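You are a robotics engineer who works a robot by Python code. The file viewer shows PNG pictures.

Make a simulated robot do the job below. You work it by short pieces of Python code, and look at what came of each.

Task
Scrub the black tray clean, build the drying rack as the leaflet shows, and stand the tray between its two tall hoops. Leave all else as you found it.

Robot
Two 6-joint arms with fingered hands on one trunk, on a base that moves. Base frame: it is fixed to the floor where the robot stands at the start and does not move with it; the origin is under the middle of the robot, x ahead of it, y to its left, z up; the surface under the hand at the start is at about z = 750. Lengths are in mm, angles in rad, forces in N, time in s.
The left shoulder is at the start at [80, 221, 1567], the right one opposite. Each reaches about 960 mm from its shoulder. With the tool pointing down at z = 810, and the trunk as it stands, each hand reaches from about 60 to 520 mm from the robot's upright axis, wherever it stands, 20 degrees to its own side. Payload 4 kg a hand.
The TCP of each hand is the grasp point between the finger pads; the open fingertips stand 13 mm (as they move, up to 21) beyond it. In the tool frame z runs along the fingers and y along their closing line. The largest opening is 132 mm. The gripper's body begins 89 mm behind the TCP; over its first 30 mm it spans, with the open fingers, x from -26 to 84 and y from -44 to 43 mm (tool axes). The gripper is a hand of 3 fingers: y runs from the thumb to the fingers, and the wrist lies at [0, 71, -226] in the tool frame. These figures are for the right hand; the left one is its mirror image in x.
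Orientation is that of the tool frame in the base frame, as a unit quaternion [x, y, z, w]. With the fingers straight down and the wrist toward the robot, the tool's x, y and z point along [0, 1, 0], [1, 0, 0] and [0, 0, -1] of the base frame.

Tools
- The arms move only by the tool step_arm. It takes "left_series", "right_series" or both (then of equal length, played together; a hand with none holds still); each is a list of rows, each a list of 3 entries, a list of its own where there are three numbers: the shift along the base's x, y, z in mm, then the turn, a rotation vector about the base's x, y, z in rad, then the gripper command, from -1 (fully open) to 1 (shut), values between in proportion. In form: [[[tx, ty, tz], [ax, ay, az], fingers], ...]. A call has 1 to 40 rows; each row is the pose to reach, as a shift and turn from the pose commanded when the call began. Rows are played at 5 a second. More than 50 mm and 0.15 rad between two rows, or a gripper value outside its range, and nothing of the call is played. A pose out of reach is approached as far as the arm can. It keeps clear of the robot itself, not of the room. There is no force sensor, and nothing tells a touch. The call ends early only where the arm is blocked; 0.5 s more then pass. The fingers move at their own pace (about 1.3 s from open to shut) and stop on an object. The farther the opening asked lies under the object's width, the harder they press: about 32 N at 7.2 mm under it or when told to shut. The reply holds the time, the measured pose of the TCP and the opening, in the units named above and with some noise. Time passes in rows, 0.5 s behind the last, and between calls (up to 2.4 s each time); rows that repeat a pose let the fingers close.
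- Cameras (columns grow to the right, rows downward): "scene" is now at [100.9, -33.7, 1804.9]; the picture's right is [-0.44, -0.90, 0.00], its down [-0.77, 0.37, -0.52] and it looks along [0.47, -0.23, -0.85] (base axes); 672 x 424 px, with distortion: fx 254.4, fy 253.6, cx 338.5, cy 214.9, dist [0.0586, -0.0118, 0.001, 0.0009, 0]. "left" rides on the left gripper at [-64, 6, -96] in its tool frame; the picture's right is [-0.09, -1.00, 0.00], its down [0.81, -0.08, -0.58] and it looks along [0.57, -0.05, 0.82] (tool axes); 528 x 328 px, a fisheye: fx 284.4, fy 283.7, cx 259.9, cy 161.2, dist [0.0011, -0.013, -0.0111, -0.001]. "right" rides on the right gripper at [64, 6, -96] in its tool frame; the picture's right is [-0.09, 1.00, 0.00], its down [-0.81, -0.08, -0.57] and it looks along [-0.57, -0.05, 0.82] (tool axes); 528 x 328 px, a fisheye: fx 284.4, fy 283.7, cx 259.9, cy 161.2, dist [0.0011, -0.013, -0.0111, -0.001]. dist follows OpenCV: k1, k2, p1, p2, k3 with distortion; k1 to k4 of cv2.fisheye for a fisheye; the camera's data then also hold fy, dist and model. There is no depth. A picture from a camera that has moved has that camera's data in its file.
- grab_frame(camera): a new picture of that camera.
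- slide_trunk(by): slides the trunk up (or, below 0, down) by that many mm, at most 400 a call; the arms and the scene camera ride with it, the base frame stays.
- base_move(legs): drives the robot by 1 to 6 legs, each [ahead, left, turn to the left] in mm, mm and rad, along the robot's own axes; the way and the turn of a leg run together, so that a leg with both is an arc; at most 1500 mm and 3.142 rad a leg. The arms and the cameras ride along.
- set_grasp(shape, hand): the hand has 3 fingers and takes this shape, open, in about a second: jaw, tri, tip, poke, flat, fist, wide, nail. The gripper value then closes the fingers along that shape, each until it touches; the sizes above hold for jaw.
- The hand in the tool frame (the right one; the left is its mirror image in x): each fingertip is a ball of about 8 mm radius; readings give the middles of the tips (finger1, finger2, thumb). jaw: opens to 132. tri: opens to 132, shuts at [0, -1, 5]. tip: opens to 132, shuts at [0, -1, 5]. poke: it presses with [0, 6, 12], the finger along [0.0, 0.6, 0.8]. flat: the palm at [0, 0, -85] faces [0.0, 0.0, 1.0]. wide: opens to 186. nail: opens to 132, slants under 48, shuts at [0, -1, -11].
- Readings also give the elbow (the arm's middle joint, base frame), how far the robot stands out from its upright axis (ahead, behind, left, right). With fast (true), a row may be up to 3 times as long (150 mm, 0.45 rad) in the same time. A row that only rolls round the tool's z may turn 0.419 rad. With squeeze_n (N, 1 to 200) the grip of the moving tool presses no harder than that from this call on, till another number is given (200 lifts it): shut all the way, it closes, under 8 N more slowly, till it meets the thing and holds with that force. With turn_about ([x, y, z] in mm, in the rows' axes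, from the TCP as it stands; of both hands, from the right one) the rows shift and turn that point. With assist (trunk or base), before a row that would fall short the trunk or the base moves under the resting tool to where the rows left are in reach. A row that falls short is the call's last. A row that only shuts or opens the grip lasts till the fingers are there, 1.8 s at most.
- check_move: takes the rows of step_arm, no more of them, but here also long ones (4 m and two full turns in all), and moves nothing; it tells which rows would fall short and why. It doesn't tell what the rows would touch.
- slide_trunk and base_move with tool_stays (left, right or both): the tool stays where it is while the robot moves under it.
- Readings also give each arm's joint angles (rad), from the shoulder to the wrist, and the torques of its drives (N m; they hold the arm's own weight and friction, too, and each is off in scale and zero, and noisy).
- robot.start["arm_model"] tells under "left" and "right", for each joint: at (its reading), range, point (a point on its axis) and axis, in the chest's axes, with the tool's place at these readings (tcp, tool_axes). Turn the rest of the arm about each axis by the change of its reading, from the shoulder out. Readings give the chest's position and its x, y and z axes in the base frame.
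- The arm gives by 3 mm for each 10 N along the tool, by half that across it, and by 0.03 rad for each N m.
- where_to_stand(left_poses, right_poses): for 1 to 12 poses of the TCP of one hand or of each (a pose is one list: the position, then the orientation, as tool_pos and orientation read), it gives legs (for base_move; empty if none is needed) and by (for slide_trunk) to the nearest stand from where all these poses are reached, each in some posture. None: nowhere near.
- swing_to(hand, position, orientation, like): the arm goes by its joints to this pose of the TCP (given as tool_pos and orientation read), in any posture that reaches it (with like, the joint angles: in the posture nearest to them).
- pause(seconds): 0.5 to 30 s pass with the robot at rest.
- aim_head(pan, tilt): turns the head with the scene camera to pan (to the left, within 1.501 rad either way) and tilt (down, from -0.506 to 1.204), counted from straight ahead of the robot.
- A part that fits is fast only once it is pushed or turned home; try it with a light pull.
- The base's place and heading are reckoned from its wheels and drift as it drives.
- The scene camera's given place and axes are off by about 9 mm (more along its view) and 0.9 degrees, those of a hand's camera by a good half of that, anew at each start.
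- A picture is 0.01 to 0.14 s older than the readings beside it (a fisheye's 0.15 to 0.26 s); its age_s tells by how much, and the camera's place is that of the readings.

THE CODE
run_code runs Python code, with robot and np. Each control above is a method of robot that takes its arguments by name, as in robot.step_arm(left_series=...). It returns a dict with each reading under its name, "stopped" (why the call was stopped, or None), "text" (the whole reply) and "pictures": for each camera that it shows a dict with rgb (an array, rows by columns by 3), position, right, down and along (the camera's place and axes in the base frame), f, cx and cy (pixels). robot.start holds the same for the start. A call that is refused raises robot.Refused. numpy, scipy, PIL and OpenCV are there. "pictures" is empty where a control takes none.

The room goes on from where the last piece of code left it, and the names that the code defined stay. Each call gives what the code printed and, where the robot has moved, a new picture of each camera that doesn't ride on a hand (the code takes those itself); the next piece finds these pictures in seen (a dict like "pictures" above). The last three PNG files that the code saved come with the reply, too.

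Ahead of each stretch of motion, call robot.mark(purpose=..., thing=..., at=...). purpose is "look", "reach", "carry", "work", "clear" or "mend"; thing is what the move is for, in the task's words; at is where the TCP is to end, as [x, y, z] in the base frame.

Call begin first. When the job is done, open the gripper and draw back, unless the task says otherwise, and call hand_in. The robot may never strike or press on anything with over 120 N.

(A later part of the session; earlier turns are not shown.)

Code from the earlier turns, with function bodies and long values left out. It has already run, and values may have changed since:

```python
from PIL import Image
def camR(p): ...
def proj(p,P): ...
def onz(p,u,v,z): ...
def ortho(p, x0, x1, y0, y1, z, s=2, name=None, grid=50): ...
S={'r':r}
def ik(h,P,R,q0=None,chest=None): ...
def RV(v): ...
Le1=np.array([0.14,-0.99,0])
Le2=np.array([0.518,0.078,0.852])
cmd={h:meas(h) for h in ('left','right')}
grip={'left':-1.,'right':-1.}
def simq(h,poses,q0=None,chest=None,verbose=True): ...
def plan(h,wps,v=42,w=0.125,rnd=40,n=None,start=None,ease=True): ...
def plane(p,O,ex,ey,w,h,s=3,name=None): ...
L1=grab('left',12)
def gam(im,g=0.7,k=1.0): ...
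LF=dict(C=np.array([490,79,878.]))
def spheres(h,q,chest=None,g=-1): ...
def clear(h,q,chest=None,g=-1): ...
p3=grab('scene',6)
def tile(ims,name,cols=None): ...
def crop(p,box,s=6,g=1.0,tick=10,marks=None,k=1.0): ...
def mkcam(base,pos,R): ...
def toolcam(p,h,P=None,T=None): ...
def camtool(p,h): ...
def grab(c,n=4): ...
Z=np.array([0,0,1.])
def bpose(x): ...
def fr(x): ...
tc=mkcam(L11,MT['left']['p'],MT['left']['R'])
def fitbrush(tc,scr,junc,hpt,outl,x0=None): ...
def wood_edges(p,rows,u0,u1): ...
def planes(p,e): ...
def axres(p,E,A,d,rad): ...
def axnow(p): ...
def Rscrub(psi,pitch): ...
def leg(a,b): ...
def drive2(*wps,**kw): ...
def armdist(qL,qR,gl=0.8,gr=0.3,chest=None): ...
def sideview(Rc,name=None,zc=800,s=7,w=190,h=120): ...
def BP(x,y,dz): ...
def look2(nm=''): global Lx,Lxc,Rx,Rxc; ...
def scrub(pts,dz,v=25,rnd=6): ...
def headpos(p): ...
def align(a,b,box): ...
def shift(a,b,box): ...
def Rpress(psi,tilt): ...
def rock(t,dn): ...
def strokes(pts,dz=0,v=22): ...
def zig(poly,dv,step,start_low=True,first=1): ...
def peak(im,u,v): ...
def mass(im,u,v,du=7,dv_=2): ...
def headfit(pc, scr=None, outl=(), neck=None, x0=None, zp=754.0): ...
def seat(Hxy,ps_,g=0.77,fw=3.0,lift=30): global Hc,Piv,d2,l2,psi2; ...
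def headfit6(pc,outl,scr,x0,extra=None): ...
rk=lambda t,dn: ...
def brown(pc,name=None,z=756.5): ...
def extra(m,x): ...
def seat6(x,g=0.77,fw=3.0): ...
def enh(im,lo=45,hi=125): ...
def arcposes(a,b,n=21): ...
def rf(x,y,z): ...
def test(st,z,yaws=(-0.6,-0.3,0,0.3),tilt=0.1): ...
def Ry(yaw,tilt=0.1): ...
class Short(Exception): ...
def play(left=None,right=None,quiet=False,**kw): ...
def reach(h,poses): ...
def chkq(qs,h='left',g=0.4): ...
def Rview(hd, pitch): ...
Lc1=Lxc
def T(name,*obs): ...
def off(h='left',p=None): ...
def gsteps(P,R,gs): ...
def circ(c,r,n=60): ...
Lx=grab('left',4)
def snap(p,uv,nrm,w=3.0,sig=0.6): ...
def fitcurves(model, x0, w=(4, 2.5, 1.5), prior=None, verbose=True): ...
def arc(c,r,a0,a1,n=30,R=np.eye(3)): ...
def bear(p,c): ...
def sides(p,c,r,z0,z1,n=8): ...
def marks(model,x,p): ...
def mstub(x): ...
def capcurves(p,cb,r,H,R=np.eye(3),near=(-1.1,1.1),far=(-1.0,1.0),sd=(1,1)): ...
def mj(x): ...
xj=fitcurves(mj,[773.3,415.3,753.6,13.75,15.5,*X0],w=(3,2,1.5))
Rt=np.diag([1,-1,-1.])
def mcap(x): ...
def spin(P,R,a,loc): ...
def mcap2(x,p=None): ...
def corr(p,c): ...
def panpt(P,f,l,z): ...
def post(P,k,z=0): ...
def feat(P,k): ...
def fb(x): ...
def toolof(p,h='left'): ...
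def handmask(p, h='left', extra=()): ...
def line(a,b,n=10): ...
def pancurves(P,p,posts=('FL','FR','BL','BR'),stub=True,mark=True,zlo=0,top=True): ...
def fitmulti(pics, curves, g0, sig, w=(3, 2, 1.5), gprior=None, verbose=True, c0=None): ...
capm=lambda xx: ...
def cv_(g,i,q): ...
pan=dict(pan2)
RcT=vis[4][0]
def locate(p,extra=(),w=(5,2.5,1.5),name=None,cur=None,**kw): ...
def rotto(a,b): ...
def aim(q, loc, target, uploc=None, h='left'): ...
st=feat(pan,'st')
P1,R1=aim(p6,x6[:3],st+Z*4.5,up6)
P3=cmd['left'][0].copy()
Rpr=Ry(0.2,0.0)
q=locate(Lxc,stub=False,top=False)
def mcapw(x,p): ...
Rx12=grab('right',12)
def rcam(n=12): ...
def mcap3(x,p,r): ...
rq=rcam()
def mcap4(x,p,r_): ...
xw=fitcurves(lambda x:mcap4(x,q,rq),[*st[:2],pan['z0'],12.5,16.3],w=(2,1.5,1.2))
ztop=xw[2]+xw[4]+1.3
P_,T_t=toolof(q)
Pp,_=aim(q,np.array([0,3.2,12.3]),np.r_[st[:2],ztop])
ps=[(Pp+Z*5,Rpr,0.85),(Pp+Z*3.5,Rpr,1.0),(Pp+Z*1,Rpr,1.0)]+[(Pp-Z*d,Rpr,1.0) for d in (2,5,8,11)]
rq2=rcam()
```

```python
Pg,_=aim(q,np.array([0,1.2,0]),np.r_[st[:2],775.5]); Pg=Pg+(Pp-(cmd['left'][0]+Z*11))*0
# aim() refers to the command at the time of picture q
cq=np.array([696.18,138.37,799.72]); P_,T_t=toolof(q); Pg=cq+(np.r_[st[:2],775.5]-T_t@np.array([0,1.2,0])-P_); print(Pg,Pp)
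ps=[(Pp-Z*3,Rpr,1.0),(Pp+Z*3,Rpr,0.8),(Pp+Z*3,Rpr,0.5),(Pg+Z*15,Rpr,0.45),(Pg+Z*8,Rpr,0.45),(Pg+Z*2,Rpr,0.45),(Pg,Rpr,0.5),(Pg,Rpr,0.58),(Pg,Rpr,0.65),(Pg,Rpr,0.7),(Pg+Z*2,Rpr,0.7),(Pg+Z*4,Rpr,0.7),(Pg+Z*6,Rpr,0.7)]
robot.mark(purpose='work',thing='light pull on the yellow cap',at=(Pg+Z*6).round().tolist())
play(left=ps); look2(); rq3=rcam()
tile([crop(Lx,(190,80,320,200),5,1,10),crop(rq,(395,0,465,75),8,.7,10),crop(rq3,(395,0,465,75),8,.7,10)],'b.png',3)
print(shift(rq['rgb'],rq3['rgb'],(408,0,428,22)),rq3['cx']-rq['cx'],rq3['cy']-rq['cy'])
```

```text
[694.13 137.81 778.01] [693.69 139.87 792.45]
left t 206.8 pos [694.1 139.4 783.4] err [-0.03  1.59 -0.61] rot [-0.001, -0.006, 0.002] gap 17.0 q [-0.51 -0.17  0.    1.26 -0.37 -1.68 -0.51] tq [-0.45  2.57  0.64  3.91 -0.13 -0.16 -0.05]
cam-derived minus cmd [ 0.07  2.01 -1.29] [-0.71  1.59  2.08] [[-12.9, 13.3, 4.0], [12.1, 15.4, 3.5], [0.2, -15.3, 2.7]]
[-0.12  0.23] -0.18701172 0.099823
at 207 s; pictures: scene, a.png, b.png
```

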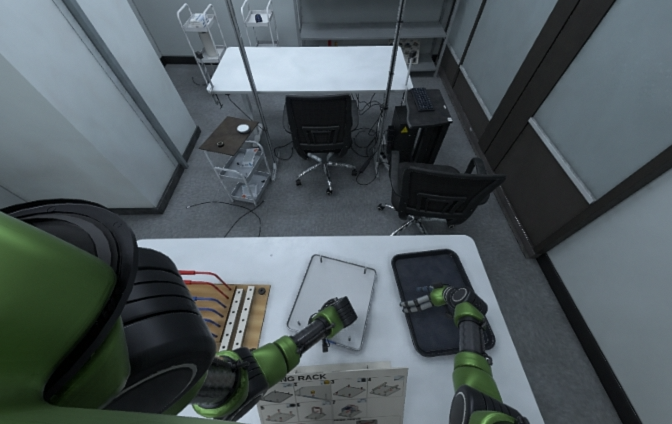

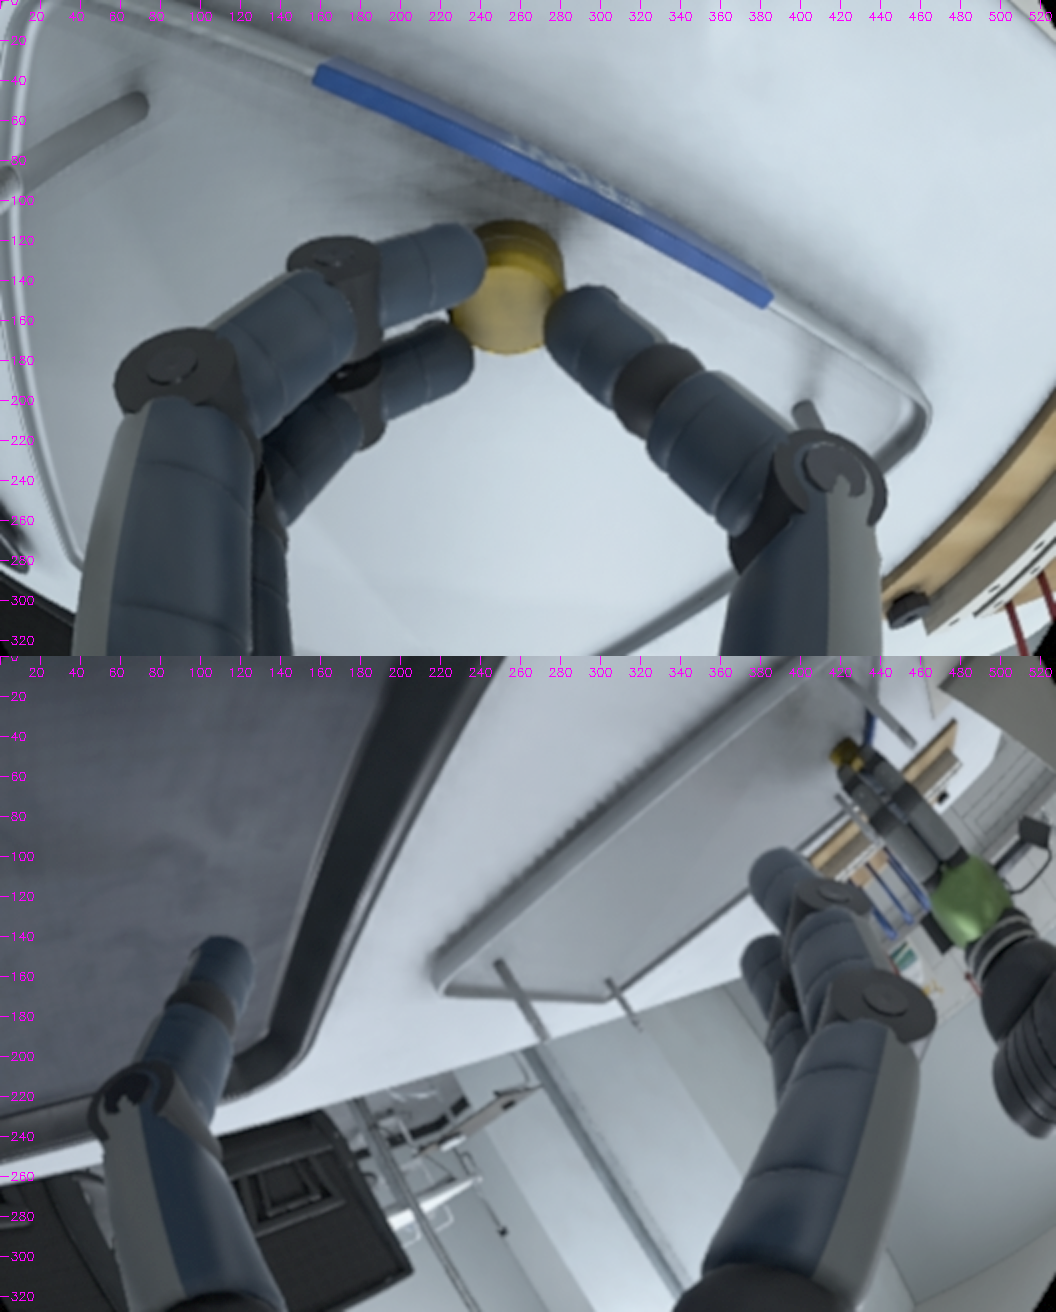

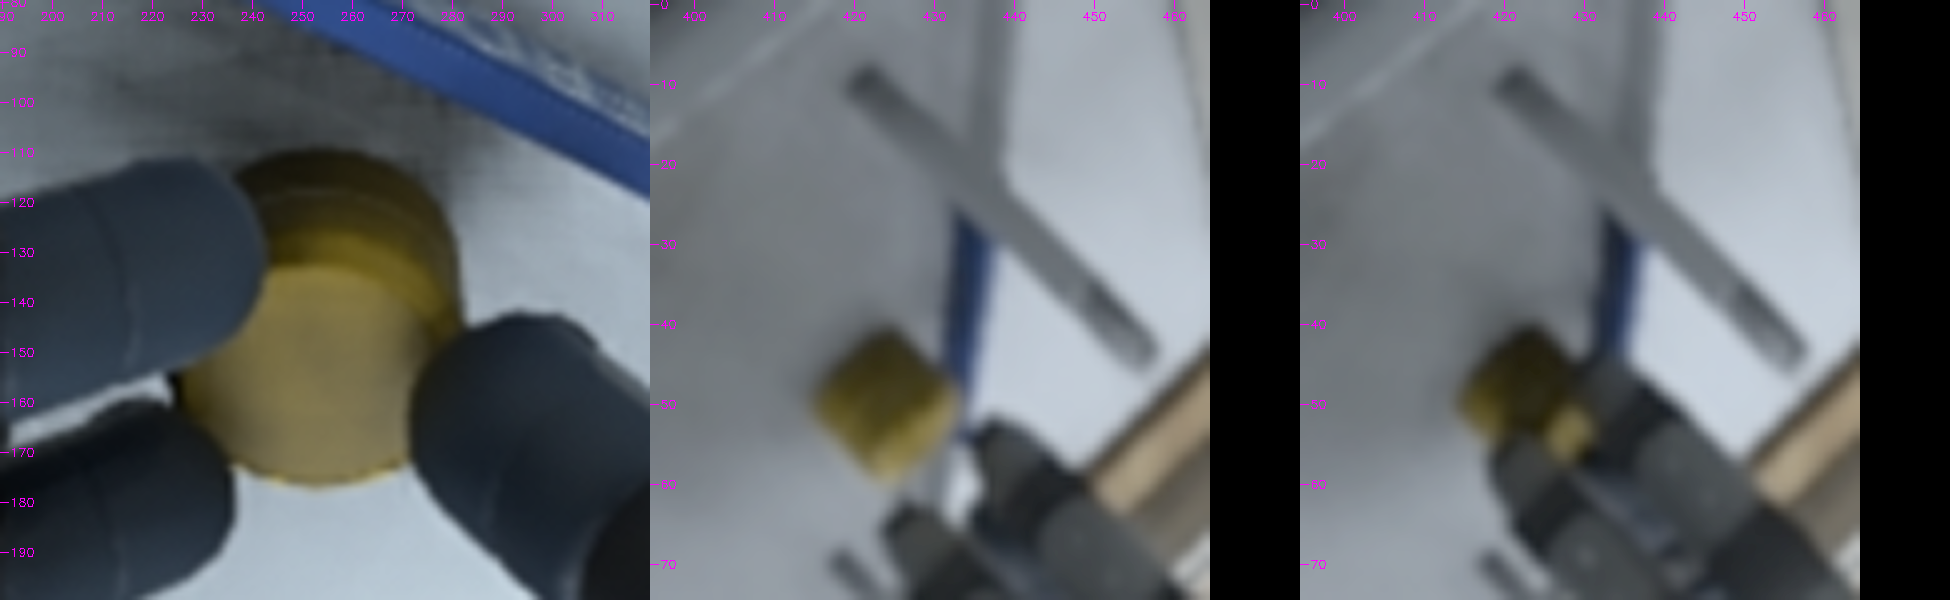

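```python
for k,v in list(globals().items()):
    if isinstance(v,dict) and 'rgb' in v and 'position' in v:
        d=LF['C']-v['position']; D=np.linalg.norm(d); uv=proj(v,LF['C'])[0]
        if 0<uv[0]<v['rgb'].shape[1] and 0<uv[1]<v['rgb'].shape[0]: print(k,v['rgb'].shape,np.round(v['position']),int(D),uv.round(),round(abs(d@np.cross(Le1,Le2))/D,2))
import os; print(sorted(os.listdir('.')))
```

```text
p0 (424, 672, 3) [ 101.  -34. 1805.] 1011 [265. 277.] 0.82
p1 (424, 672, 3) [ 102.   24. 1803.] 1004 [360. 247.] 0.81
L1 (328, 528, 3) [ 292.   51. 1036.] 254 [259.  96.] 0.99
p2 (424, 672, 3) [ 101.   24. 1803.] 1004 [360. 247.] 0.82
L2 (328, 528, 3) [ 349.  343. 1108.] 377 [23. 65.] 0.55
p3 (424, 672, 3) [ 406.  480. 1803.] 1011 [479. 405.] 0.5
p4 (424, 672, 3) [ 408.  483. 1803.] 1012 [480. 406.] 0.5
p5 (424, 672, 3) [ 408.  483. 1802.] 1012 [480. 406.] 0.5
tc (328, 528, 3) [-65.   3. -91.] 1118 [228. 133.] 0.03
Rc (328, 528, 3) [ 676. -545.  915.] 651 [510. 225.] 0.1
p7 (424, 672, 3) [ 328. -393. 1618.] 892 [142. 357.] 0.65
R20 (328, 528, 3) [ 681. -547.  873.] 654 [516. 244.] 0.14
R20c (328, 528, 3) [ 672. -549.  879.] 653 [511. 243.] 0.12
Ra (328, 528, 3) [ 696. -523.  827.] 638 [527. 260.] 0.2
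Rb_ (328, 528, 3) [ 695. -524.  828.] 638 [527. 260.] 0.2
Rn_ (328, 528, 3) [ 695. -524.  829.] 638 [526. 260.] 0.2
Rz (328, 528, 3) [ 697. -524.  828.] 639 [527. 260.] 0.2
Rzc (328, 528, 3) [ 688. -526.  835.] 638 [522. 259.] 0.18
Sx (424, 672, 3) [ 499.   55. 1823.] 944 [331. 404.] 0.52
R8 (328, 528, 3) [ 685. -543.  909.] 652 [516. 226.] 0.11
trayR (328, 528, 3) [ 676. -545.  915.] 651 [510. 225.] 0.1
Ss (424, 672, 3) [ 500.   58. 1823.] 944 [331. 405.] 0.52
tcL (328, 528, 3) [-65.   3. -91.] 1118 [228. 133.] 0.03
tc4 (328, 528, 3) [-65.   3. -91.] 1118 [228. 133.] 0.03
tc5 (328, 528, 3) [-65.   3. -91.] 1118 [228. 133.] 0.03
tc6 (328, 528, 3) [-65.   3. -91.] 1118 [228. 133.] 0.03
tc7 (328, 528, 3) [-65.   3. -91.] 1118 [228. 133.] 0.03
tc8 (328, 528, 3) [-65.   3. -91.] 1118 [228. 133.] 0.03
['.link', '.mark', '.new', '.shown', 'a.png', 'b.png', 'c.png', 'leaf.png', 'left.png', 'now.json', 'o.png', 'pics', 'printed.txt', 'right.png', 'scene.png']
at 207 s; pictures: none, as the robot has not moved
```

```python
print(Le1,Le2,LF)
e1=Le1*(-1 if Le1[1]>0 else 1); e2=Le2*np.sign(Le2[2])
im=plane(L1,LF['C'],e1,e2,440,310,4.4); Image.fromarray(gam(im,1.2)).save('a.png')
```

```text
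[ 0.14 -0.99  0.  ] [0.52 0.08 0.85] {'C': array([490.,  79., 878.])}
at 207 s; pictures: a.png
```

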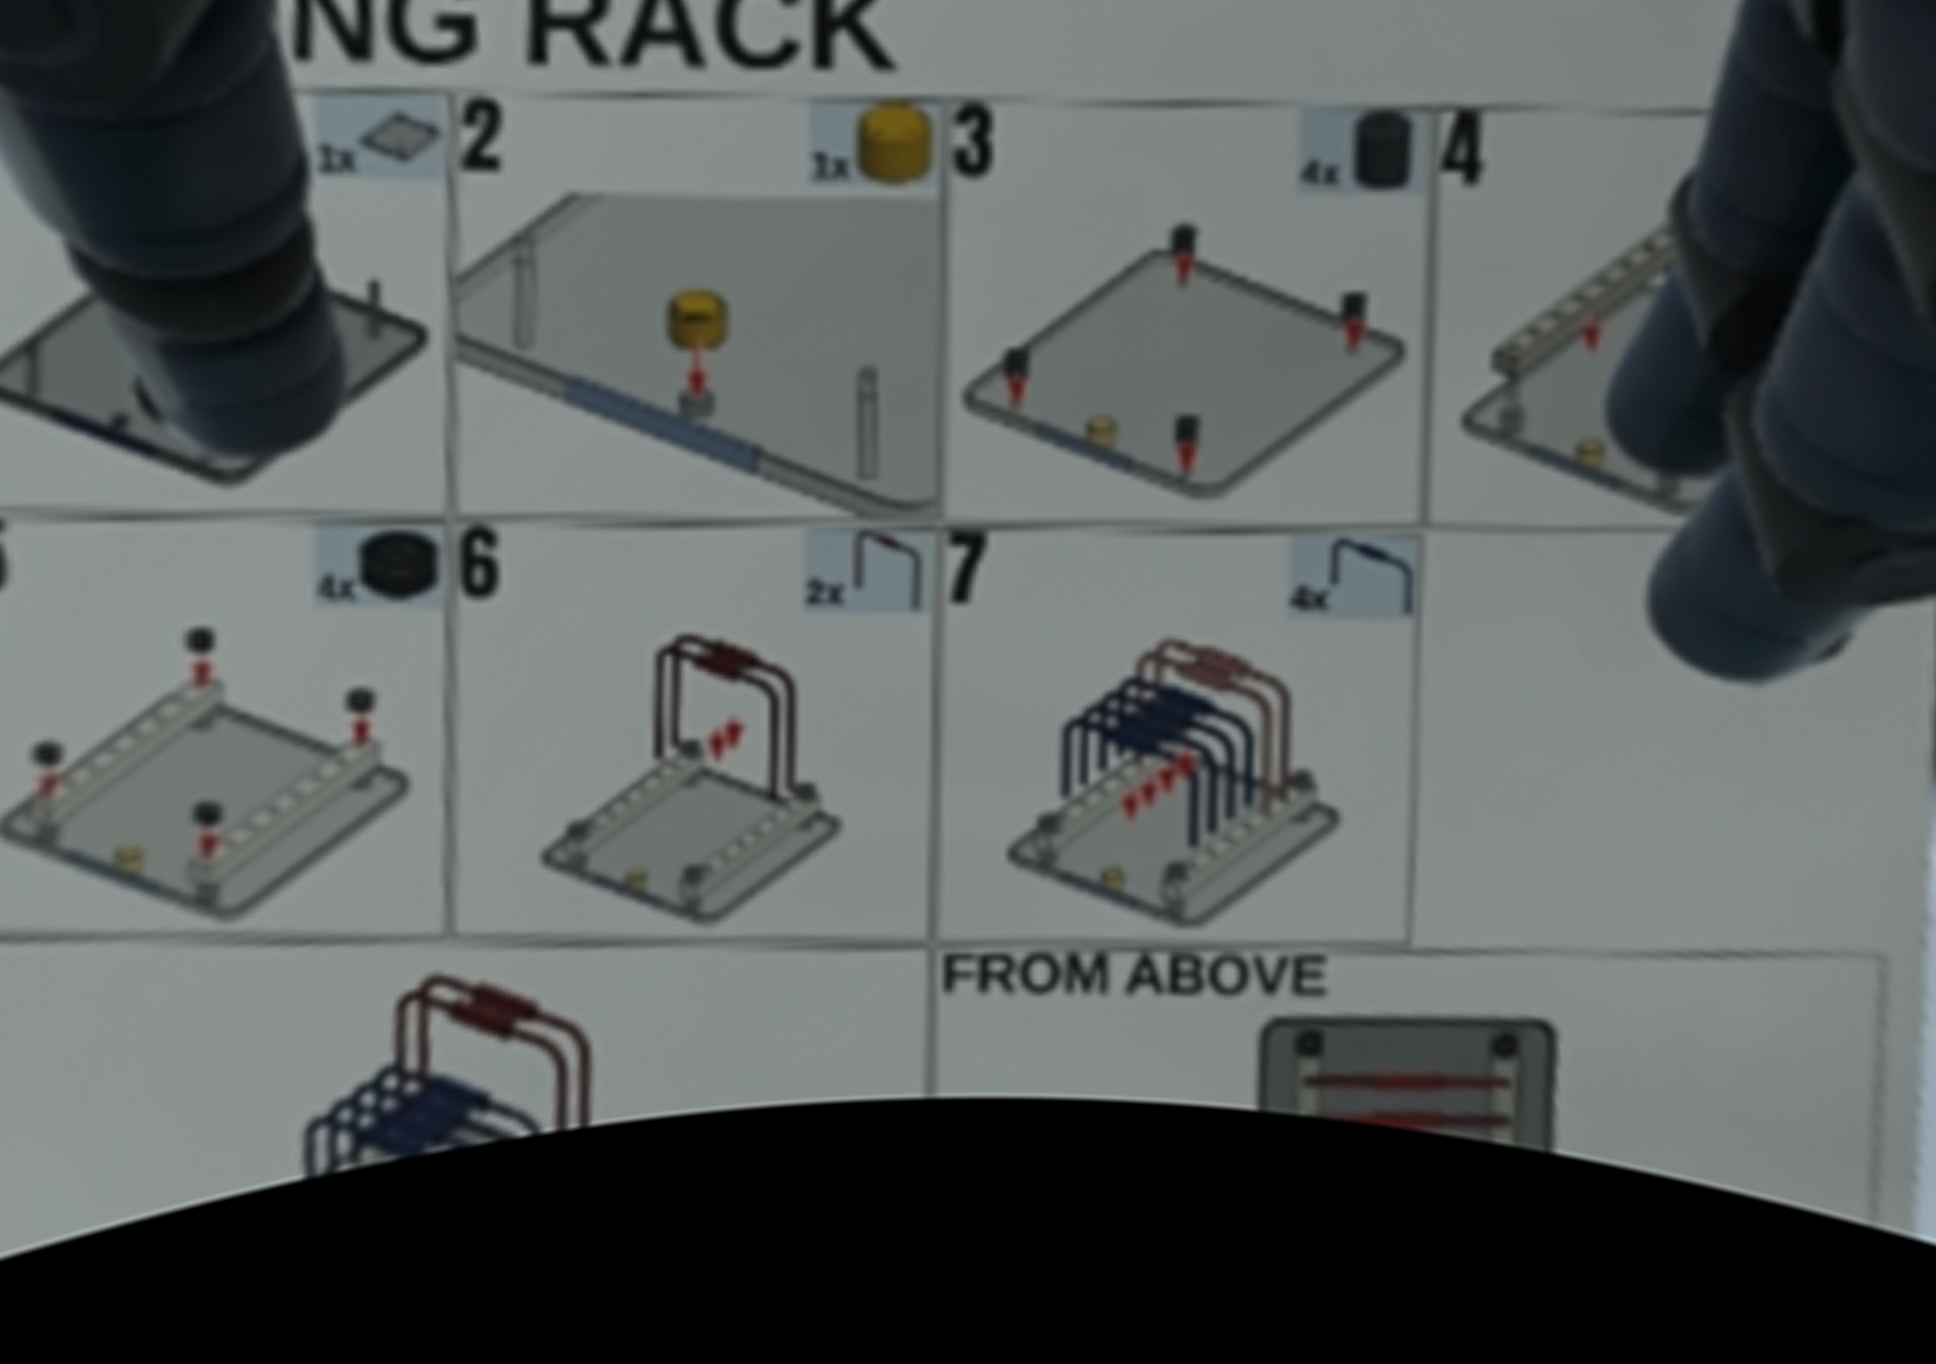

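```python
for nm,uv,z in (('sp1',(508,206.5),781),('sp2',(501,232.5),781),('sp3',(492.5,258.5),781),('sp4',(486,276),781),('blue1 leg',(468,194),778.5),('blue2 leg',(430,211),778.5),('knob',(521.5,160.5),772)):
    print(nm,onz(Lc1,*uv,z))
a=ortho(p3,500,700,480,780,781,4,grid=20); Image.fromarray(gam(a,0.7)).save('a.png')
for k in ('L7','L9','L13','L16'):
    p=globals()[k]; print(k,proj(p,[[600,730,781],[645,740,778],[645,640,880]]).round())
```

```text
sp1 [593.57 577.61 781.  ]
sp2 [591.9  621.03 781.  ]
sp3 [589.69 677.27 781.  ]
sp4 [587.49 726.5  781.  ]
blue1 leg [647.89 533.25 778.5 ]
blue2 leg [683.94 533.75 778.5 ]
knob [578.03 534.32 772.  ]
L7 [[284660.   -142.]
 [    97.   -113.]
 [284660.     11.]]
L9 [[284660.   -169.]
 [   232.   -173.]
 [284660.    318.]]
L13 [[284660.   -175.]
 [   194.   -163.]
 [284660.    125.]]
L16 [[284660.   -171.]
 [   153.   -147.]
 [284660.    125.]]
at 207 s; pictures: a.png
```

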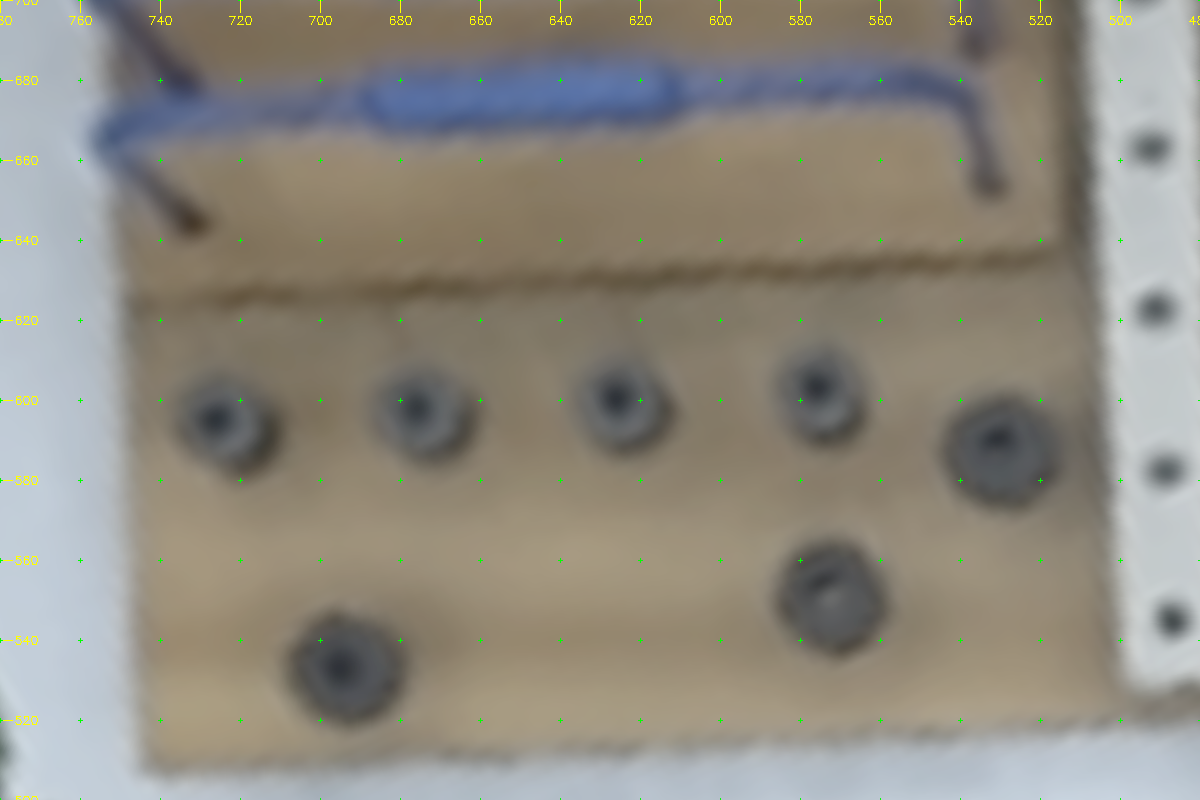

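```python
def hooppts(a,b,ztop,z0=778):
    a=np.array(a,float); b=np.array(b,float); A=np.r_[a,ztop]; B=np.r_[b,ztop]
    return np.vstack([line(np.r_[a,z0],A,18),line(A,B,30),line(B,np.r_[b,z0],18)])
bd=np.array([np.cos(0.045),np.sin(0.045)]); bl=np.array([-bd[1],bd[0]])
H0=np.array([648,535.]); OBST={}
for i in range(6): OBST['hoop%d'%i]=hooppts(H0+bd*35.3*i,H0+bd*35.3*i+bl*200,880 if i<4 else 952)
for k in ('FL','FR','BL','BR'): OBST['post'+k]=line(post(pan,k),post(pan,k,60),8)
def handdist(P,R,g,pts,h='left',held=()):
    X=(pts-P)@R; sx=-1 if h=='left' else 1
    def box(a,b): return np.linalg.norm(X-np.clip(X,a,b),axis=1).min()
    def cap_(a,b,r): a=np.array(a,float); b=np.array(b,float); t=np.clip((X-a)@(b-a)/((b-a)@(b-a)),0,1); return (np.linalg.norm(X-a-t[:,None]*(b-a),axis=1)-r).min()
    d=[box([-28,-44,-140],[28,44,-85]),box([-84 if sx<0 else 20,-22,-140],[-20 if sx<0 else 84,34,-82]),cap_([0,0,-140],[0,0,-240],46),cap_([0,0,-226],[0,110,-226],52)]
    y=8.3+33*(1-g)
    for x,s in ((-12,1),(12,1),(0,-1)):
        yh=y+17-0.15*max(y-15,0); ym=max(y*0.62+30,38)
        d+=[cap_([x,s*y,4.5],[x,s*yh,-16],9),cap_([x,s*yh,-16],[x,s*ym,-45],12),cap_([x,s*ym,-45],[x,s*34,-95],13)]
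    d+=[cap_(*c) for c in held]
    return min(d)
def vet(ps,h='left',held=(),skip=(),q0=None,robotcheck=True):
    qs=simq(h,ps,q0); D={}
    for k,pts in OBST.items():
        if k in skip: continue
        v=[handdist(*p,pts,h,held)-4 for p in ps]; 
        s=[(lambda s:(np.linalg.norm(s[:16,None,:3]-pts[None],axis=2).min(1)-s[:16,3]).min())(spheres(h,q,None,p[2])) for q,p in zip(qs[::2],ps[::2])]
        D[k]=(int(min(min(v),min(s))),int(np.argmin(v)))
    lf=min(clear(h,q,None,p[2])['leaf'] for q,p in zip(qs,ps)); oth='right' if h=='left' else 'left'; qo=S['r'][oth+'_joint angles']
    ad=min(armdist(*((q,qo) if h=='left' else (qo,q)),*((ps[-1][2],grip['right']) if h=='left' else (grip['left'],ps[-1][2]))) for q in qs[::2])
    t=reach(h,ps[:40]).split('\n')[0] if robotcheck else ''
    print('  leaf',int(lf),'arms',int(ad),{k:v for k,v in D.items() if v[0]<35},t[:230]); return t.startswith('every') and lf>15 and min(v[0] for v in D.values())>3 and ad>15
SP={1:(598,577),2:(596,627),3:(594,677),4:(591,727)}
def tospacer(k,R,first):
    p=np.r_[SP[k],781.]; pre=p+Z*48+np.array([-2,0,0])
    return first+[(np.array([745,400,915.]),Ry(0.5,0.08),0.45),(np.array([672,540,925.]),Ry(0.45,0.1)),(np.r_[pre[:2]+[2,-12],925],R),(pre,R,0.5)]
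Rsp=Ry(0.3,0.1)
ps=plan('left',tospacer(4,Rsp,[(cmd['left'][0]+Z*70+np.array([10,0,0]),None,0.45)]),v=45,rnd=55); vet(ps)
print(ik('left',np.r_[SP[4],779],Rsp,simq('left',ps,verbose=False)[-1]),handdist(np.r_[SP[4],779],Rsp,0.5,OBST['hoop0'])-7)
```

```text
left rows 19 worst err 0.0 max jump 0.2 end [ 1.68  0.18  0.    1.01 -0.43 -0.55 -2.35] min [-0.51 -0.38  0.    1.01 -0.71 -1.85 -2.46] max [ 1.68  0.18  0.    1.82 -0.33 -0.55 -0.55]
  leaf 56 arms 198 {'hoop0': (14, 17), 'hoop1': (25, 10)} every row is in reach
(array([ 1.67,  0.31,  0.  ,  0.63, -0.7 , -0.35, -2.04]), np.float64(7.290665851020755e-12)) 12.816011704493143
at 207 s; pictures: scene
```

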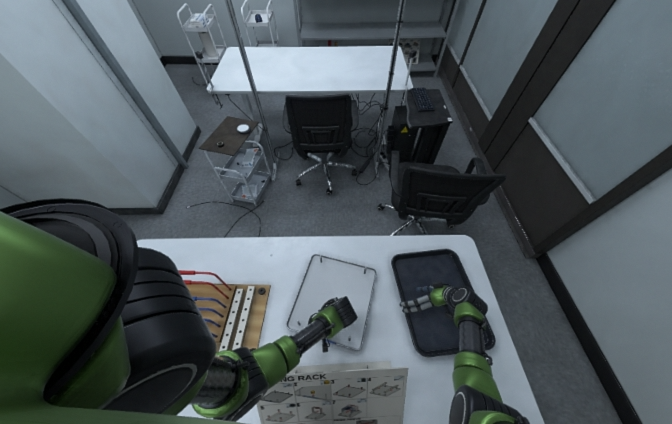

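```python
def lookL(n=4,name='a.png',s=2.5):
    global Lx,Lxc
    Lx=grab('left',n); Lxc=toolcam(Lx,'left',*camtool(Lx,'left')); Lxc['cmd']=(cmd['left'][0].copy(),cmd['left'][1].copy())
    if name: Image.fromarray(crop(Lx,(0,0,528,328),s,.85,20)).save(name)
    print('cam-cmd',camtool(Lx,'left')[0]-cmd['left'][0],S['r']['left_fingertips'],S['r']['left_finger_gap'])
def aim(q,loc,target,uploc=None,h='left'):
    P_,T_t=toolof(q,h); A=np.eye(3) if uploc is None else rotto(T_t@uploc,Z); c=q.get('cmd',cmd[h])
    return c[0]+(target-A@T_t@loc-P_),A@c[1]
robot.mark(purpose='reach',thing='spacer 1 of 4',at=[591,727,779])
play(left=ps); lookL(s=3.5)
```

```text
left t 211.3 pos [587.9 728.4 826.7] err [-1.1  1.4 -2.3] rot [-0.005, -0.002, 0.005] gap 33.9 q [ 1.68  0.19  0.    0.99 -0.42 -0.54 -2.35] tq [-0.55  8.94  0.62  5.16 -0.28  0.49 -0.03]
cam-cmd [-0.48  2.81 -2.48] [[-12.1, 25.3, 5.6], [11.7, 25.1, 4.9], [0.1, -25.9, 4.5]] 33.9
at 211 s; pictures: scene, a.png
```

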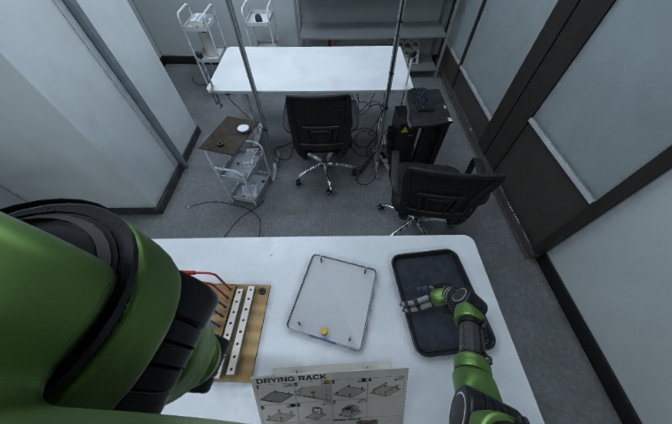

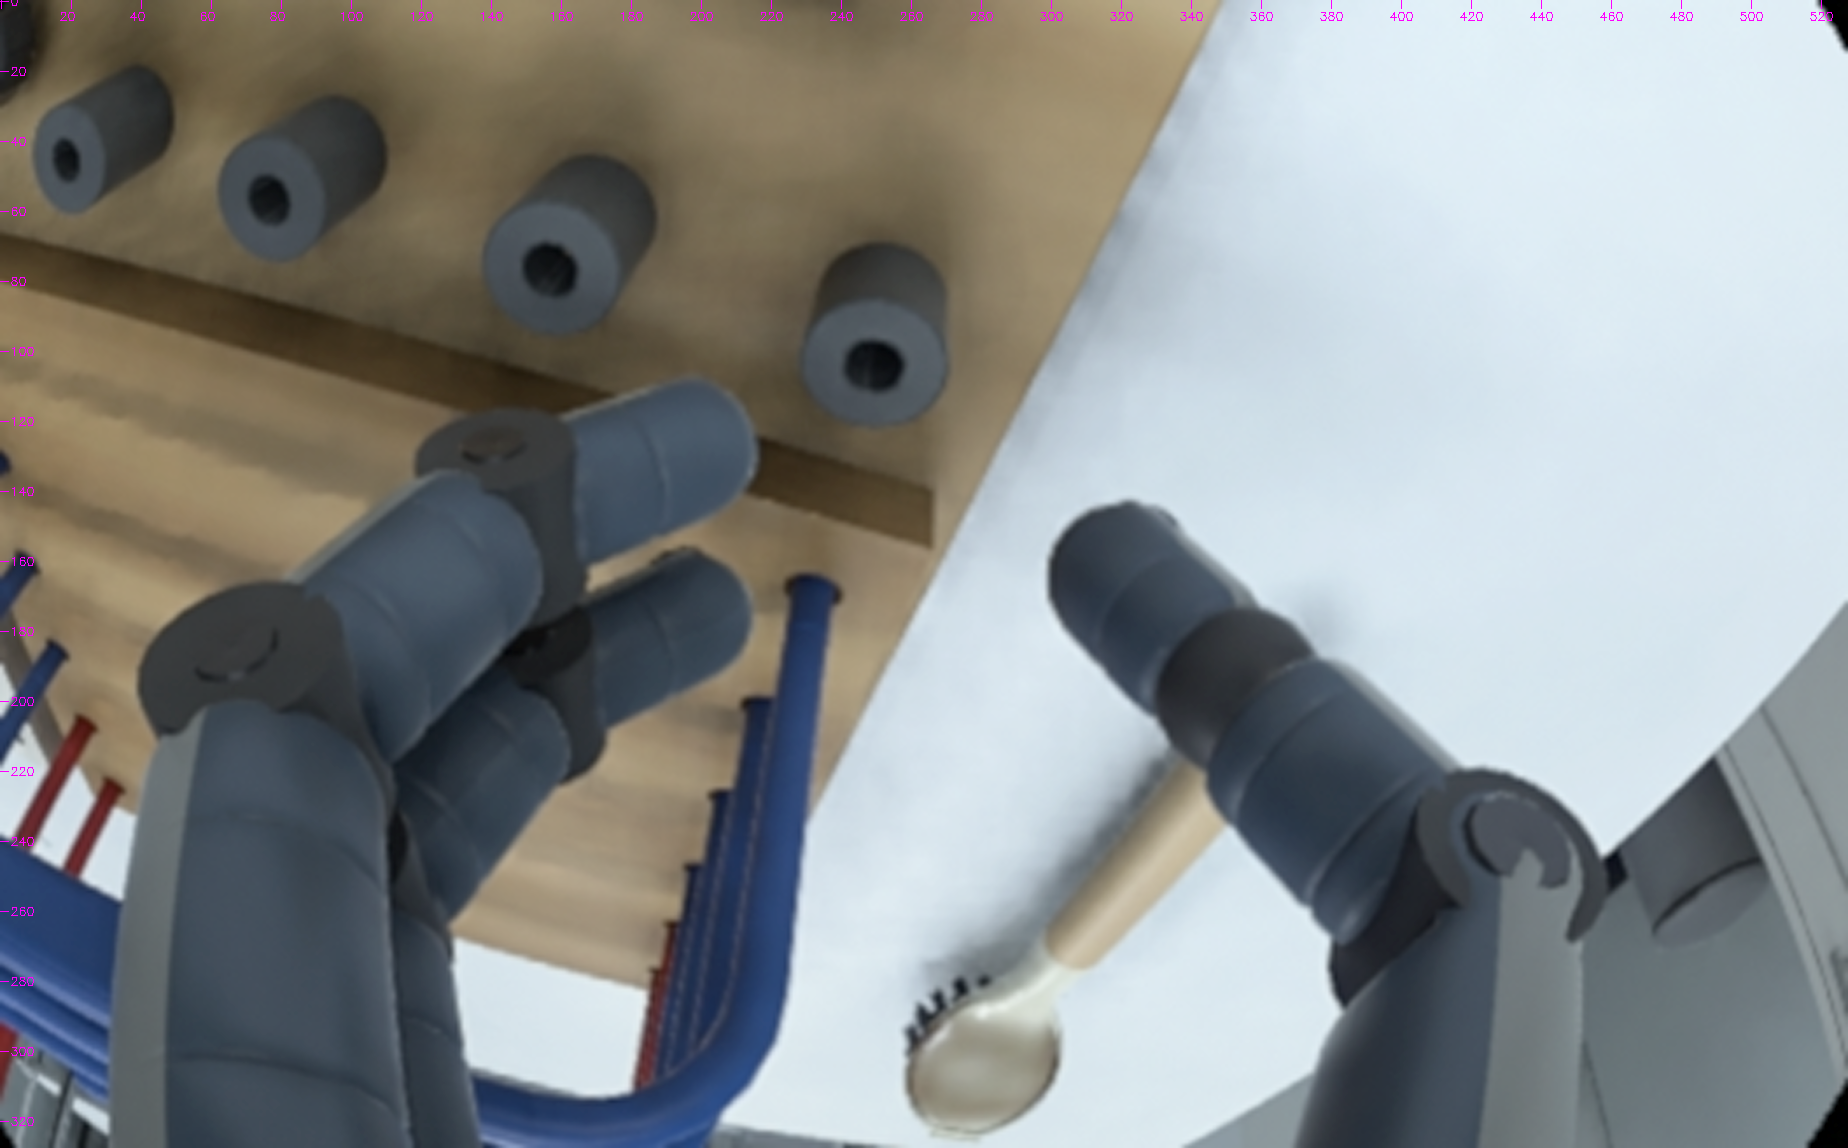

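```python
def tube(p,cb,r,H,rh,R=np.eye(3),near=(-1.2,1.2),top=(0,6.2),side=(1,1),n=30):
    loc=R.T@(p['position']-cb); b=np.arctan2(loc[1],loc[0]); up=R[:,2]; a=np.arccos(min(r/np.hypot(loc[0],loc[1]),1)); o=[]
    if near: o.append((p,arc(cb,r,b+near[0],b+near[1],14,R)))
    if top: o.append((p,arc(cb+up*H,r,b+top[0],b+top[1],n,R)))
    if rh: o.append((p,arc(cb+up*H,rh,0,6.1,16,R)))
    for s,use in zip((1,-1),side):
        if use: e=R@np.array([np.cos(b+s*a),np.sin(b+s*a),0])*r; o.append((p,line(cb+e+up*2,cb+e+up*(H-2),6)))
    return o
spL=Lxc; ZB=757.5
px={4:(249.3,104),3:(156.7,76.5),2:(76.5,56.5),1:(18.7,45.3)}
def msp(x): return sum([tube(spL,np.r_[x[3+2*i:5+2*i],ZB],x[0],x[1],x[2]) for i in range(4)],[])
x0=[11,24,4.5]+sum([list(onz(spL,*px[k],ZB+24)[:2]) for k in (1,2,3,4)],[])
xsp=fitcurves(msp,x0,w=(5,3,1.5)); print(np.linalg.norm(np.diff(xsp[3:].reshape(4,2),axis=0),axis=1))
for uv in ((231.5,169),(216.5,201.5),(205.5,227),(197.5,248),(191,264),(24,206),(33,224.5),(16,185.5)): print(onz(spL,*uv,777.5))
Image.fromarray(crop(spL,(0,0,300,140),6,1,20,marks=marks(msp,xsp,spL))).save('a.png')
```

```text
fit [10.997, 22.421, 4.361, 595.893, 574.926, 593.756, 624.779, 591.572, 675.054, 589.336, 725.969] rms 0.27
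[49.9  50.32 50.96]
[638.57 732.87 777.5 ]
[672.86 733.07 777.5 ]
[707.11 733.71 777.5 ]
[742.67 735.16 777.5 ]
[776.98 736.1  777.5 ]
[781.79 542.85 777.5 ]
[816.12 546.39 777.5 ]
[748.6 541.2 777.5]
at 211 s; pictures: a.png
```

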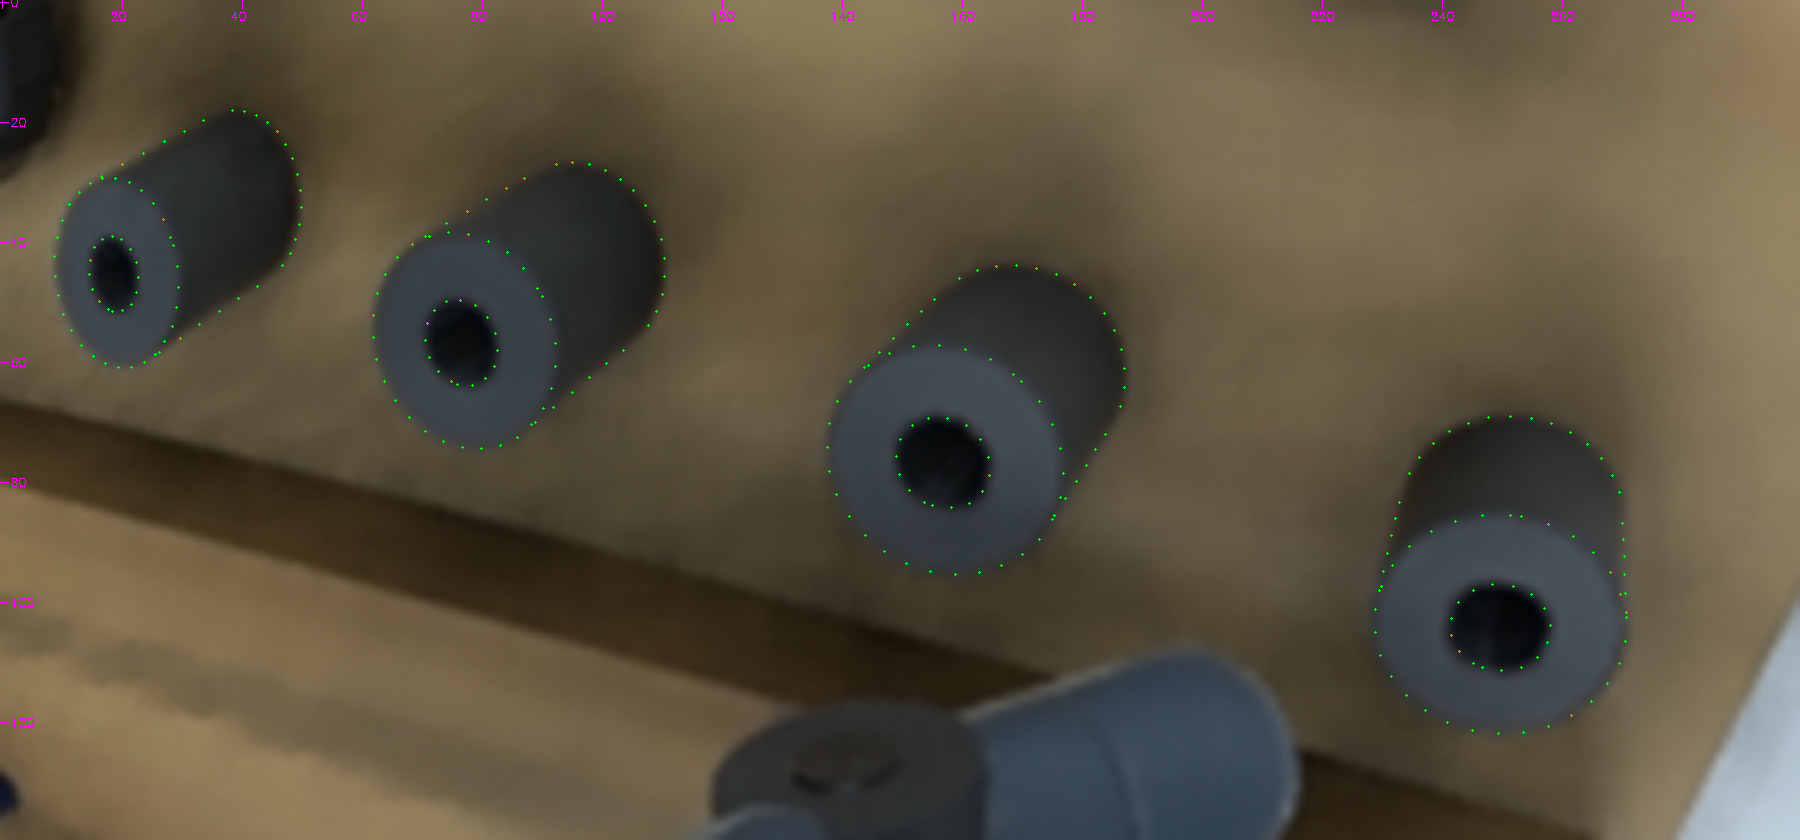

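```python
SP={k:xsp[1+2*k:3+2*k].copy() for k in (1,2,3,4)}
def mspt(x,p,**kw): return tube(p,x[:3],11.0,22.2,4.36,RV([x[3],x[4],0])@Rt,**kw)
def intool(p): return mkcam(p,tc['position'],camR(tc))
Pg,_=aim(spL,np.array([0,1.8,4.5]),np.r_[SP[4],772.2]); print(Pg-cmd['left'][0])
ps=plan('left',[(Pg+Z*22,Rsp,0.53),(Pg,Rsp,0.53)],v=16,rnd=8)
robot.mark(purpose='reach',thing='spacer 1 of 4',at=Pg.round().tolist())
play(left=ps); lookL(name=None); t_=intool(Lx); Pc,Tc=camtool(Lx,'left')
up=Tc.T@Z; x0=np.r_[Tc.T@(np.r_[SP[4],ZB]-Pc),up[1],-up[0]]; print(x0)
xa=fitcurves(lambda x:mspt(x,t_),x0,w=(6,3,1.5),prior=lambda x:(x[3:]-x0[3:])*300)
Image.fromarray(crop(Lx,(170,90,350,210),6,.85,10,marks=marks(lambda x:mspt(x,t_),xa,t_))).save('a.png')
```

```text
[ -0.14  -2.24 -49.84]
left t 212.7 pos [588.5 727.6 778.8] err [-0.36  2.84 -0.36] rot [-0.005, -0.002, 0.001] gap 31.8 q [ 1.68  0.31  0.    0.64 -0.68 -0.35 -2.08] tq [-0.38  8.46  0.58  2.97 -0.13  0.2  -0.02]
cam-cmd [ 1.65  2.23 -0.22] [[-12.3, 22.6, 5.3], [11.8, 24.5, 4.7], [0.4, -25.1, 4.5]] 31.8
[-3.53  0.5  21.2   0.01 -0.1 ]
fit [-3.089, 0.758, 19.403, 0.007, -0.099] rms 0.45
at 213 s; pictures: scene, a.png
```

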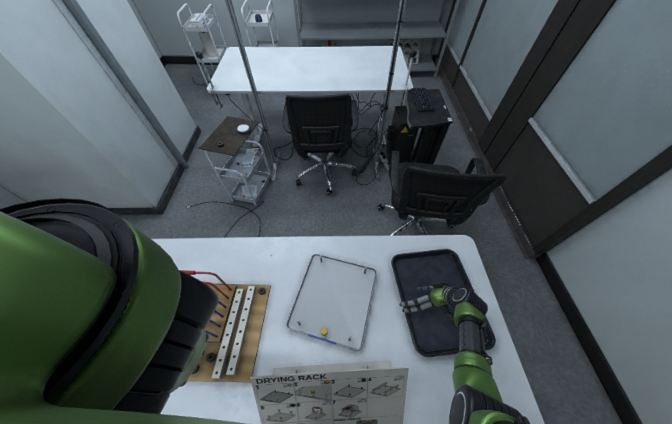

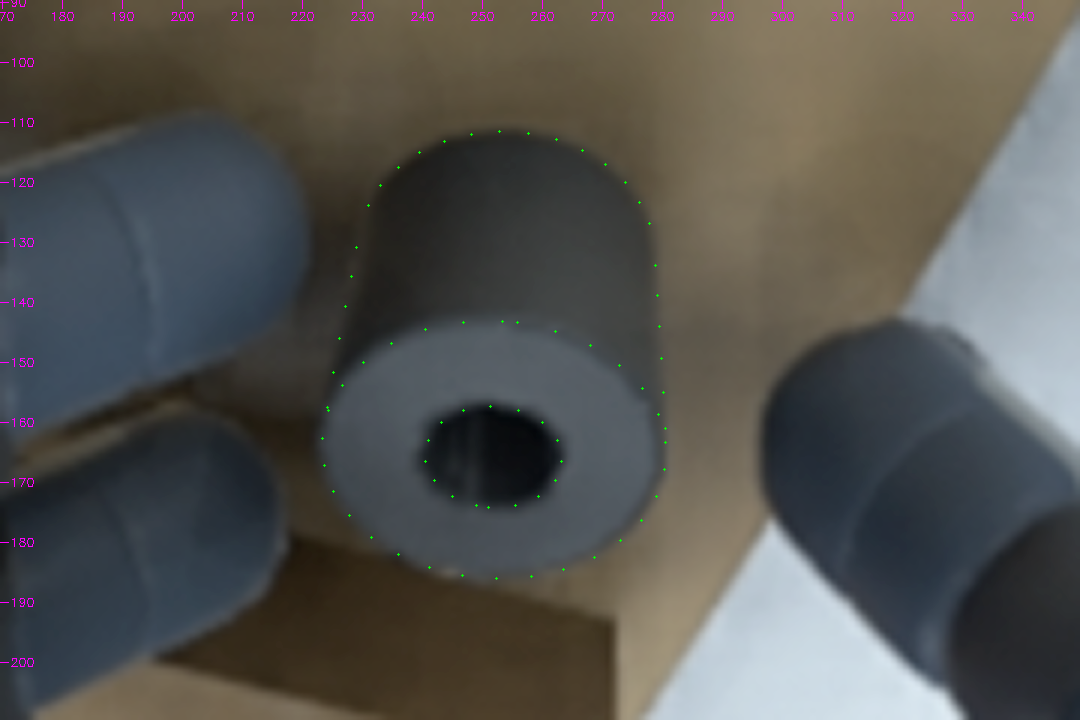

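```python
Pg2=Pg+Rsp@np.array([-1.0,-0.8,0])-Z*1.0
play(left=gsteps(Pg2,Rsp,[0.56,0.64,0.71,0.78])); lookL(name=None); t_=intool(Lx)
xb=fitcurves(lambda x:mspt(x,t_,near=(-0.9,0.9),side=(0,0)),xa,w=(6,3,1.5),prior=lambda x:(x[3:]-x0[3:])*30)
Image.fromarray(crop(Lx,(170,90,350,210),6,.85,10,marks=marks(lambda x:mspt(x,t_),xb,t_))).save('a.png')
pan['h']=59.5
def topost(k,R,xb,start,gap=9):
    Pe=post(pan,k,pan['h']+gap)-R@xb[:3]
    mid=[(np.array([690,515,928.]),Ry(0.45,0.1)),(np.array([760,380,915.]),Ry(0.45,0.1))]
    return [(np.r_[start[:2]+[2,-6],930],None)]+mid+[(Pe+Z*30,R),(Pe,R)]
held=[((0,2,-3),(-2,2,12),11)]
ps=plan('left',topost('FL',Rsp,xb,Pg2),v=44,rnd=50); ok=vet(ps,held=held,skip=['postFL'])
```

```text
left t 214.5 pos [586.6 726.5 777.5] err [-1.07  1.27 -0.56] rot [-0.003, 0.0, 0.002] gap 20.9 q [ 1.68  0.32  0.    0.61 -0.7  -0.34 -2.05] tq [-0.19  9.15  0.64  3.62 -0.07  0.14 -0.11]
cam-cmd [ 1.35  2.38 -1.24] [[-11.8, 14.1, 2.6], [12.5, 14.0, 3.3], [-0.3, -12.0, 0.5]] 20.9
fit [5.015, -0.385, 31.171, -0.002, -0.039] rms 0.67
left rows 17 worst err 0.0 max jump 0.26 end [-0.21 -0.39  0.    1.67 -0.55 -1.73 -0.72] min [-0.21 -0.43  0.    0.87 -0.71 -1.76 -2.48] max [ 1.67  0.22  0.    1.84 -0.33 -0.46 -0.72]
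  leaf 66 arms 259 {'hoop0': (17, 1), 'hoop1': (21, 7)} every row is in reach
at 215 s; pictures: scene, a.png
```

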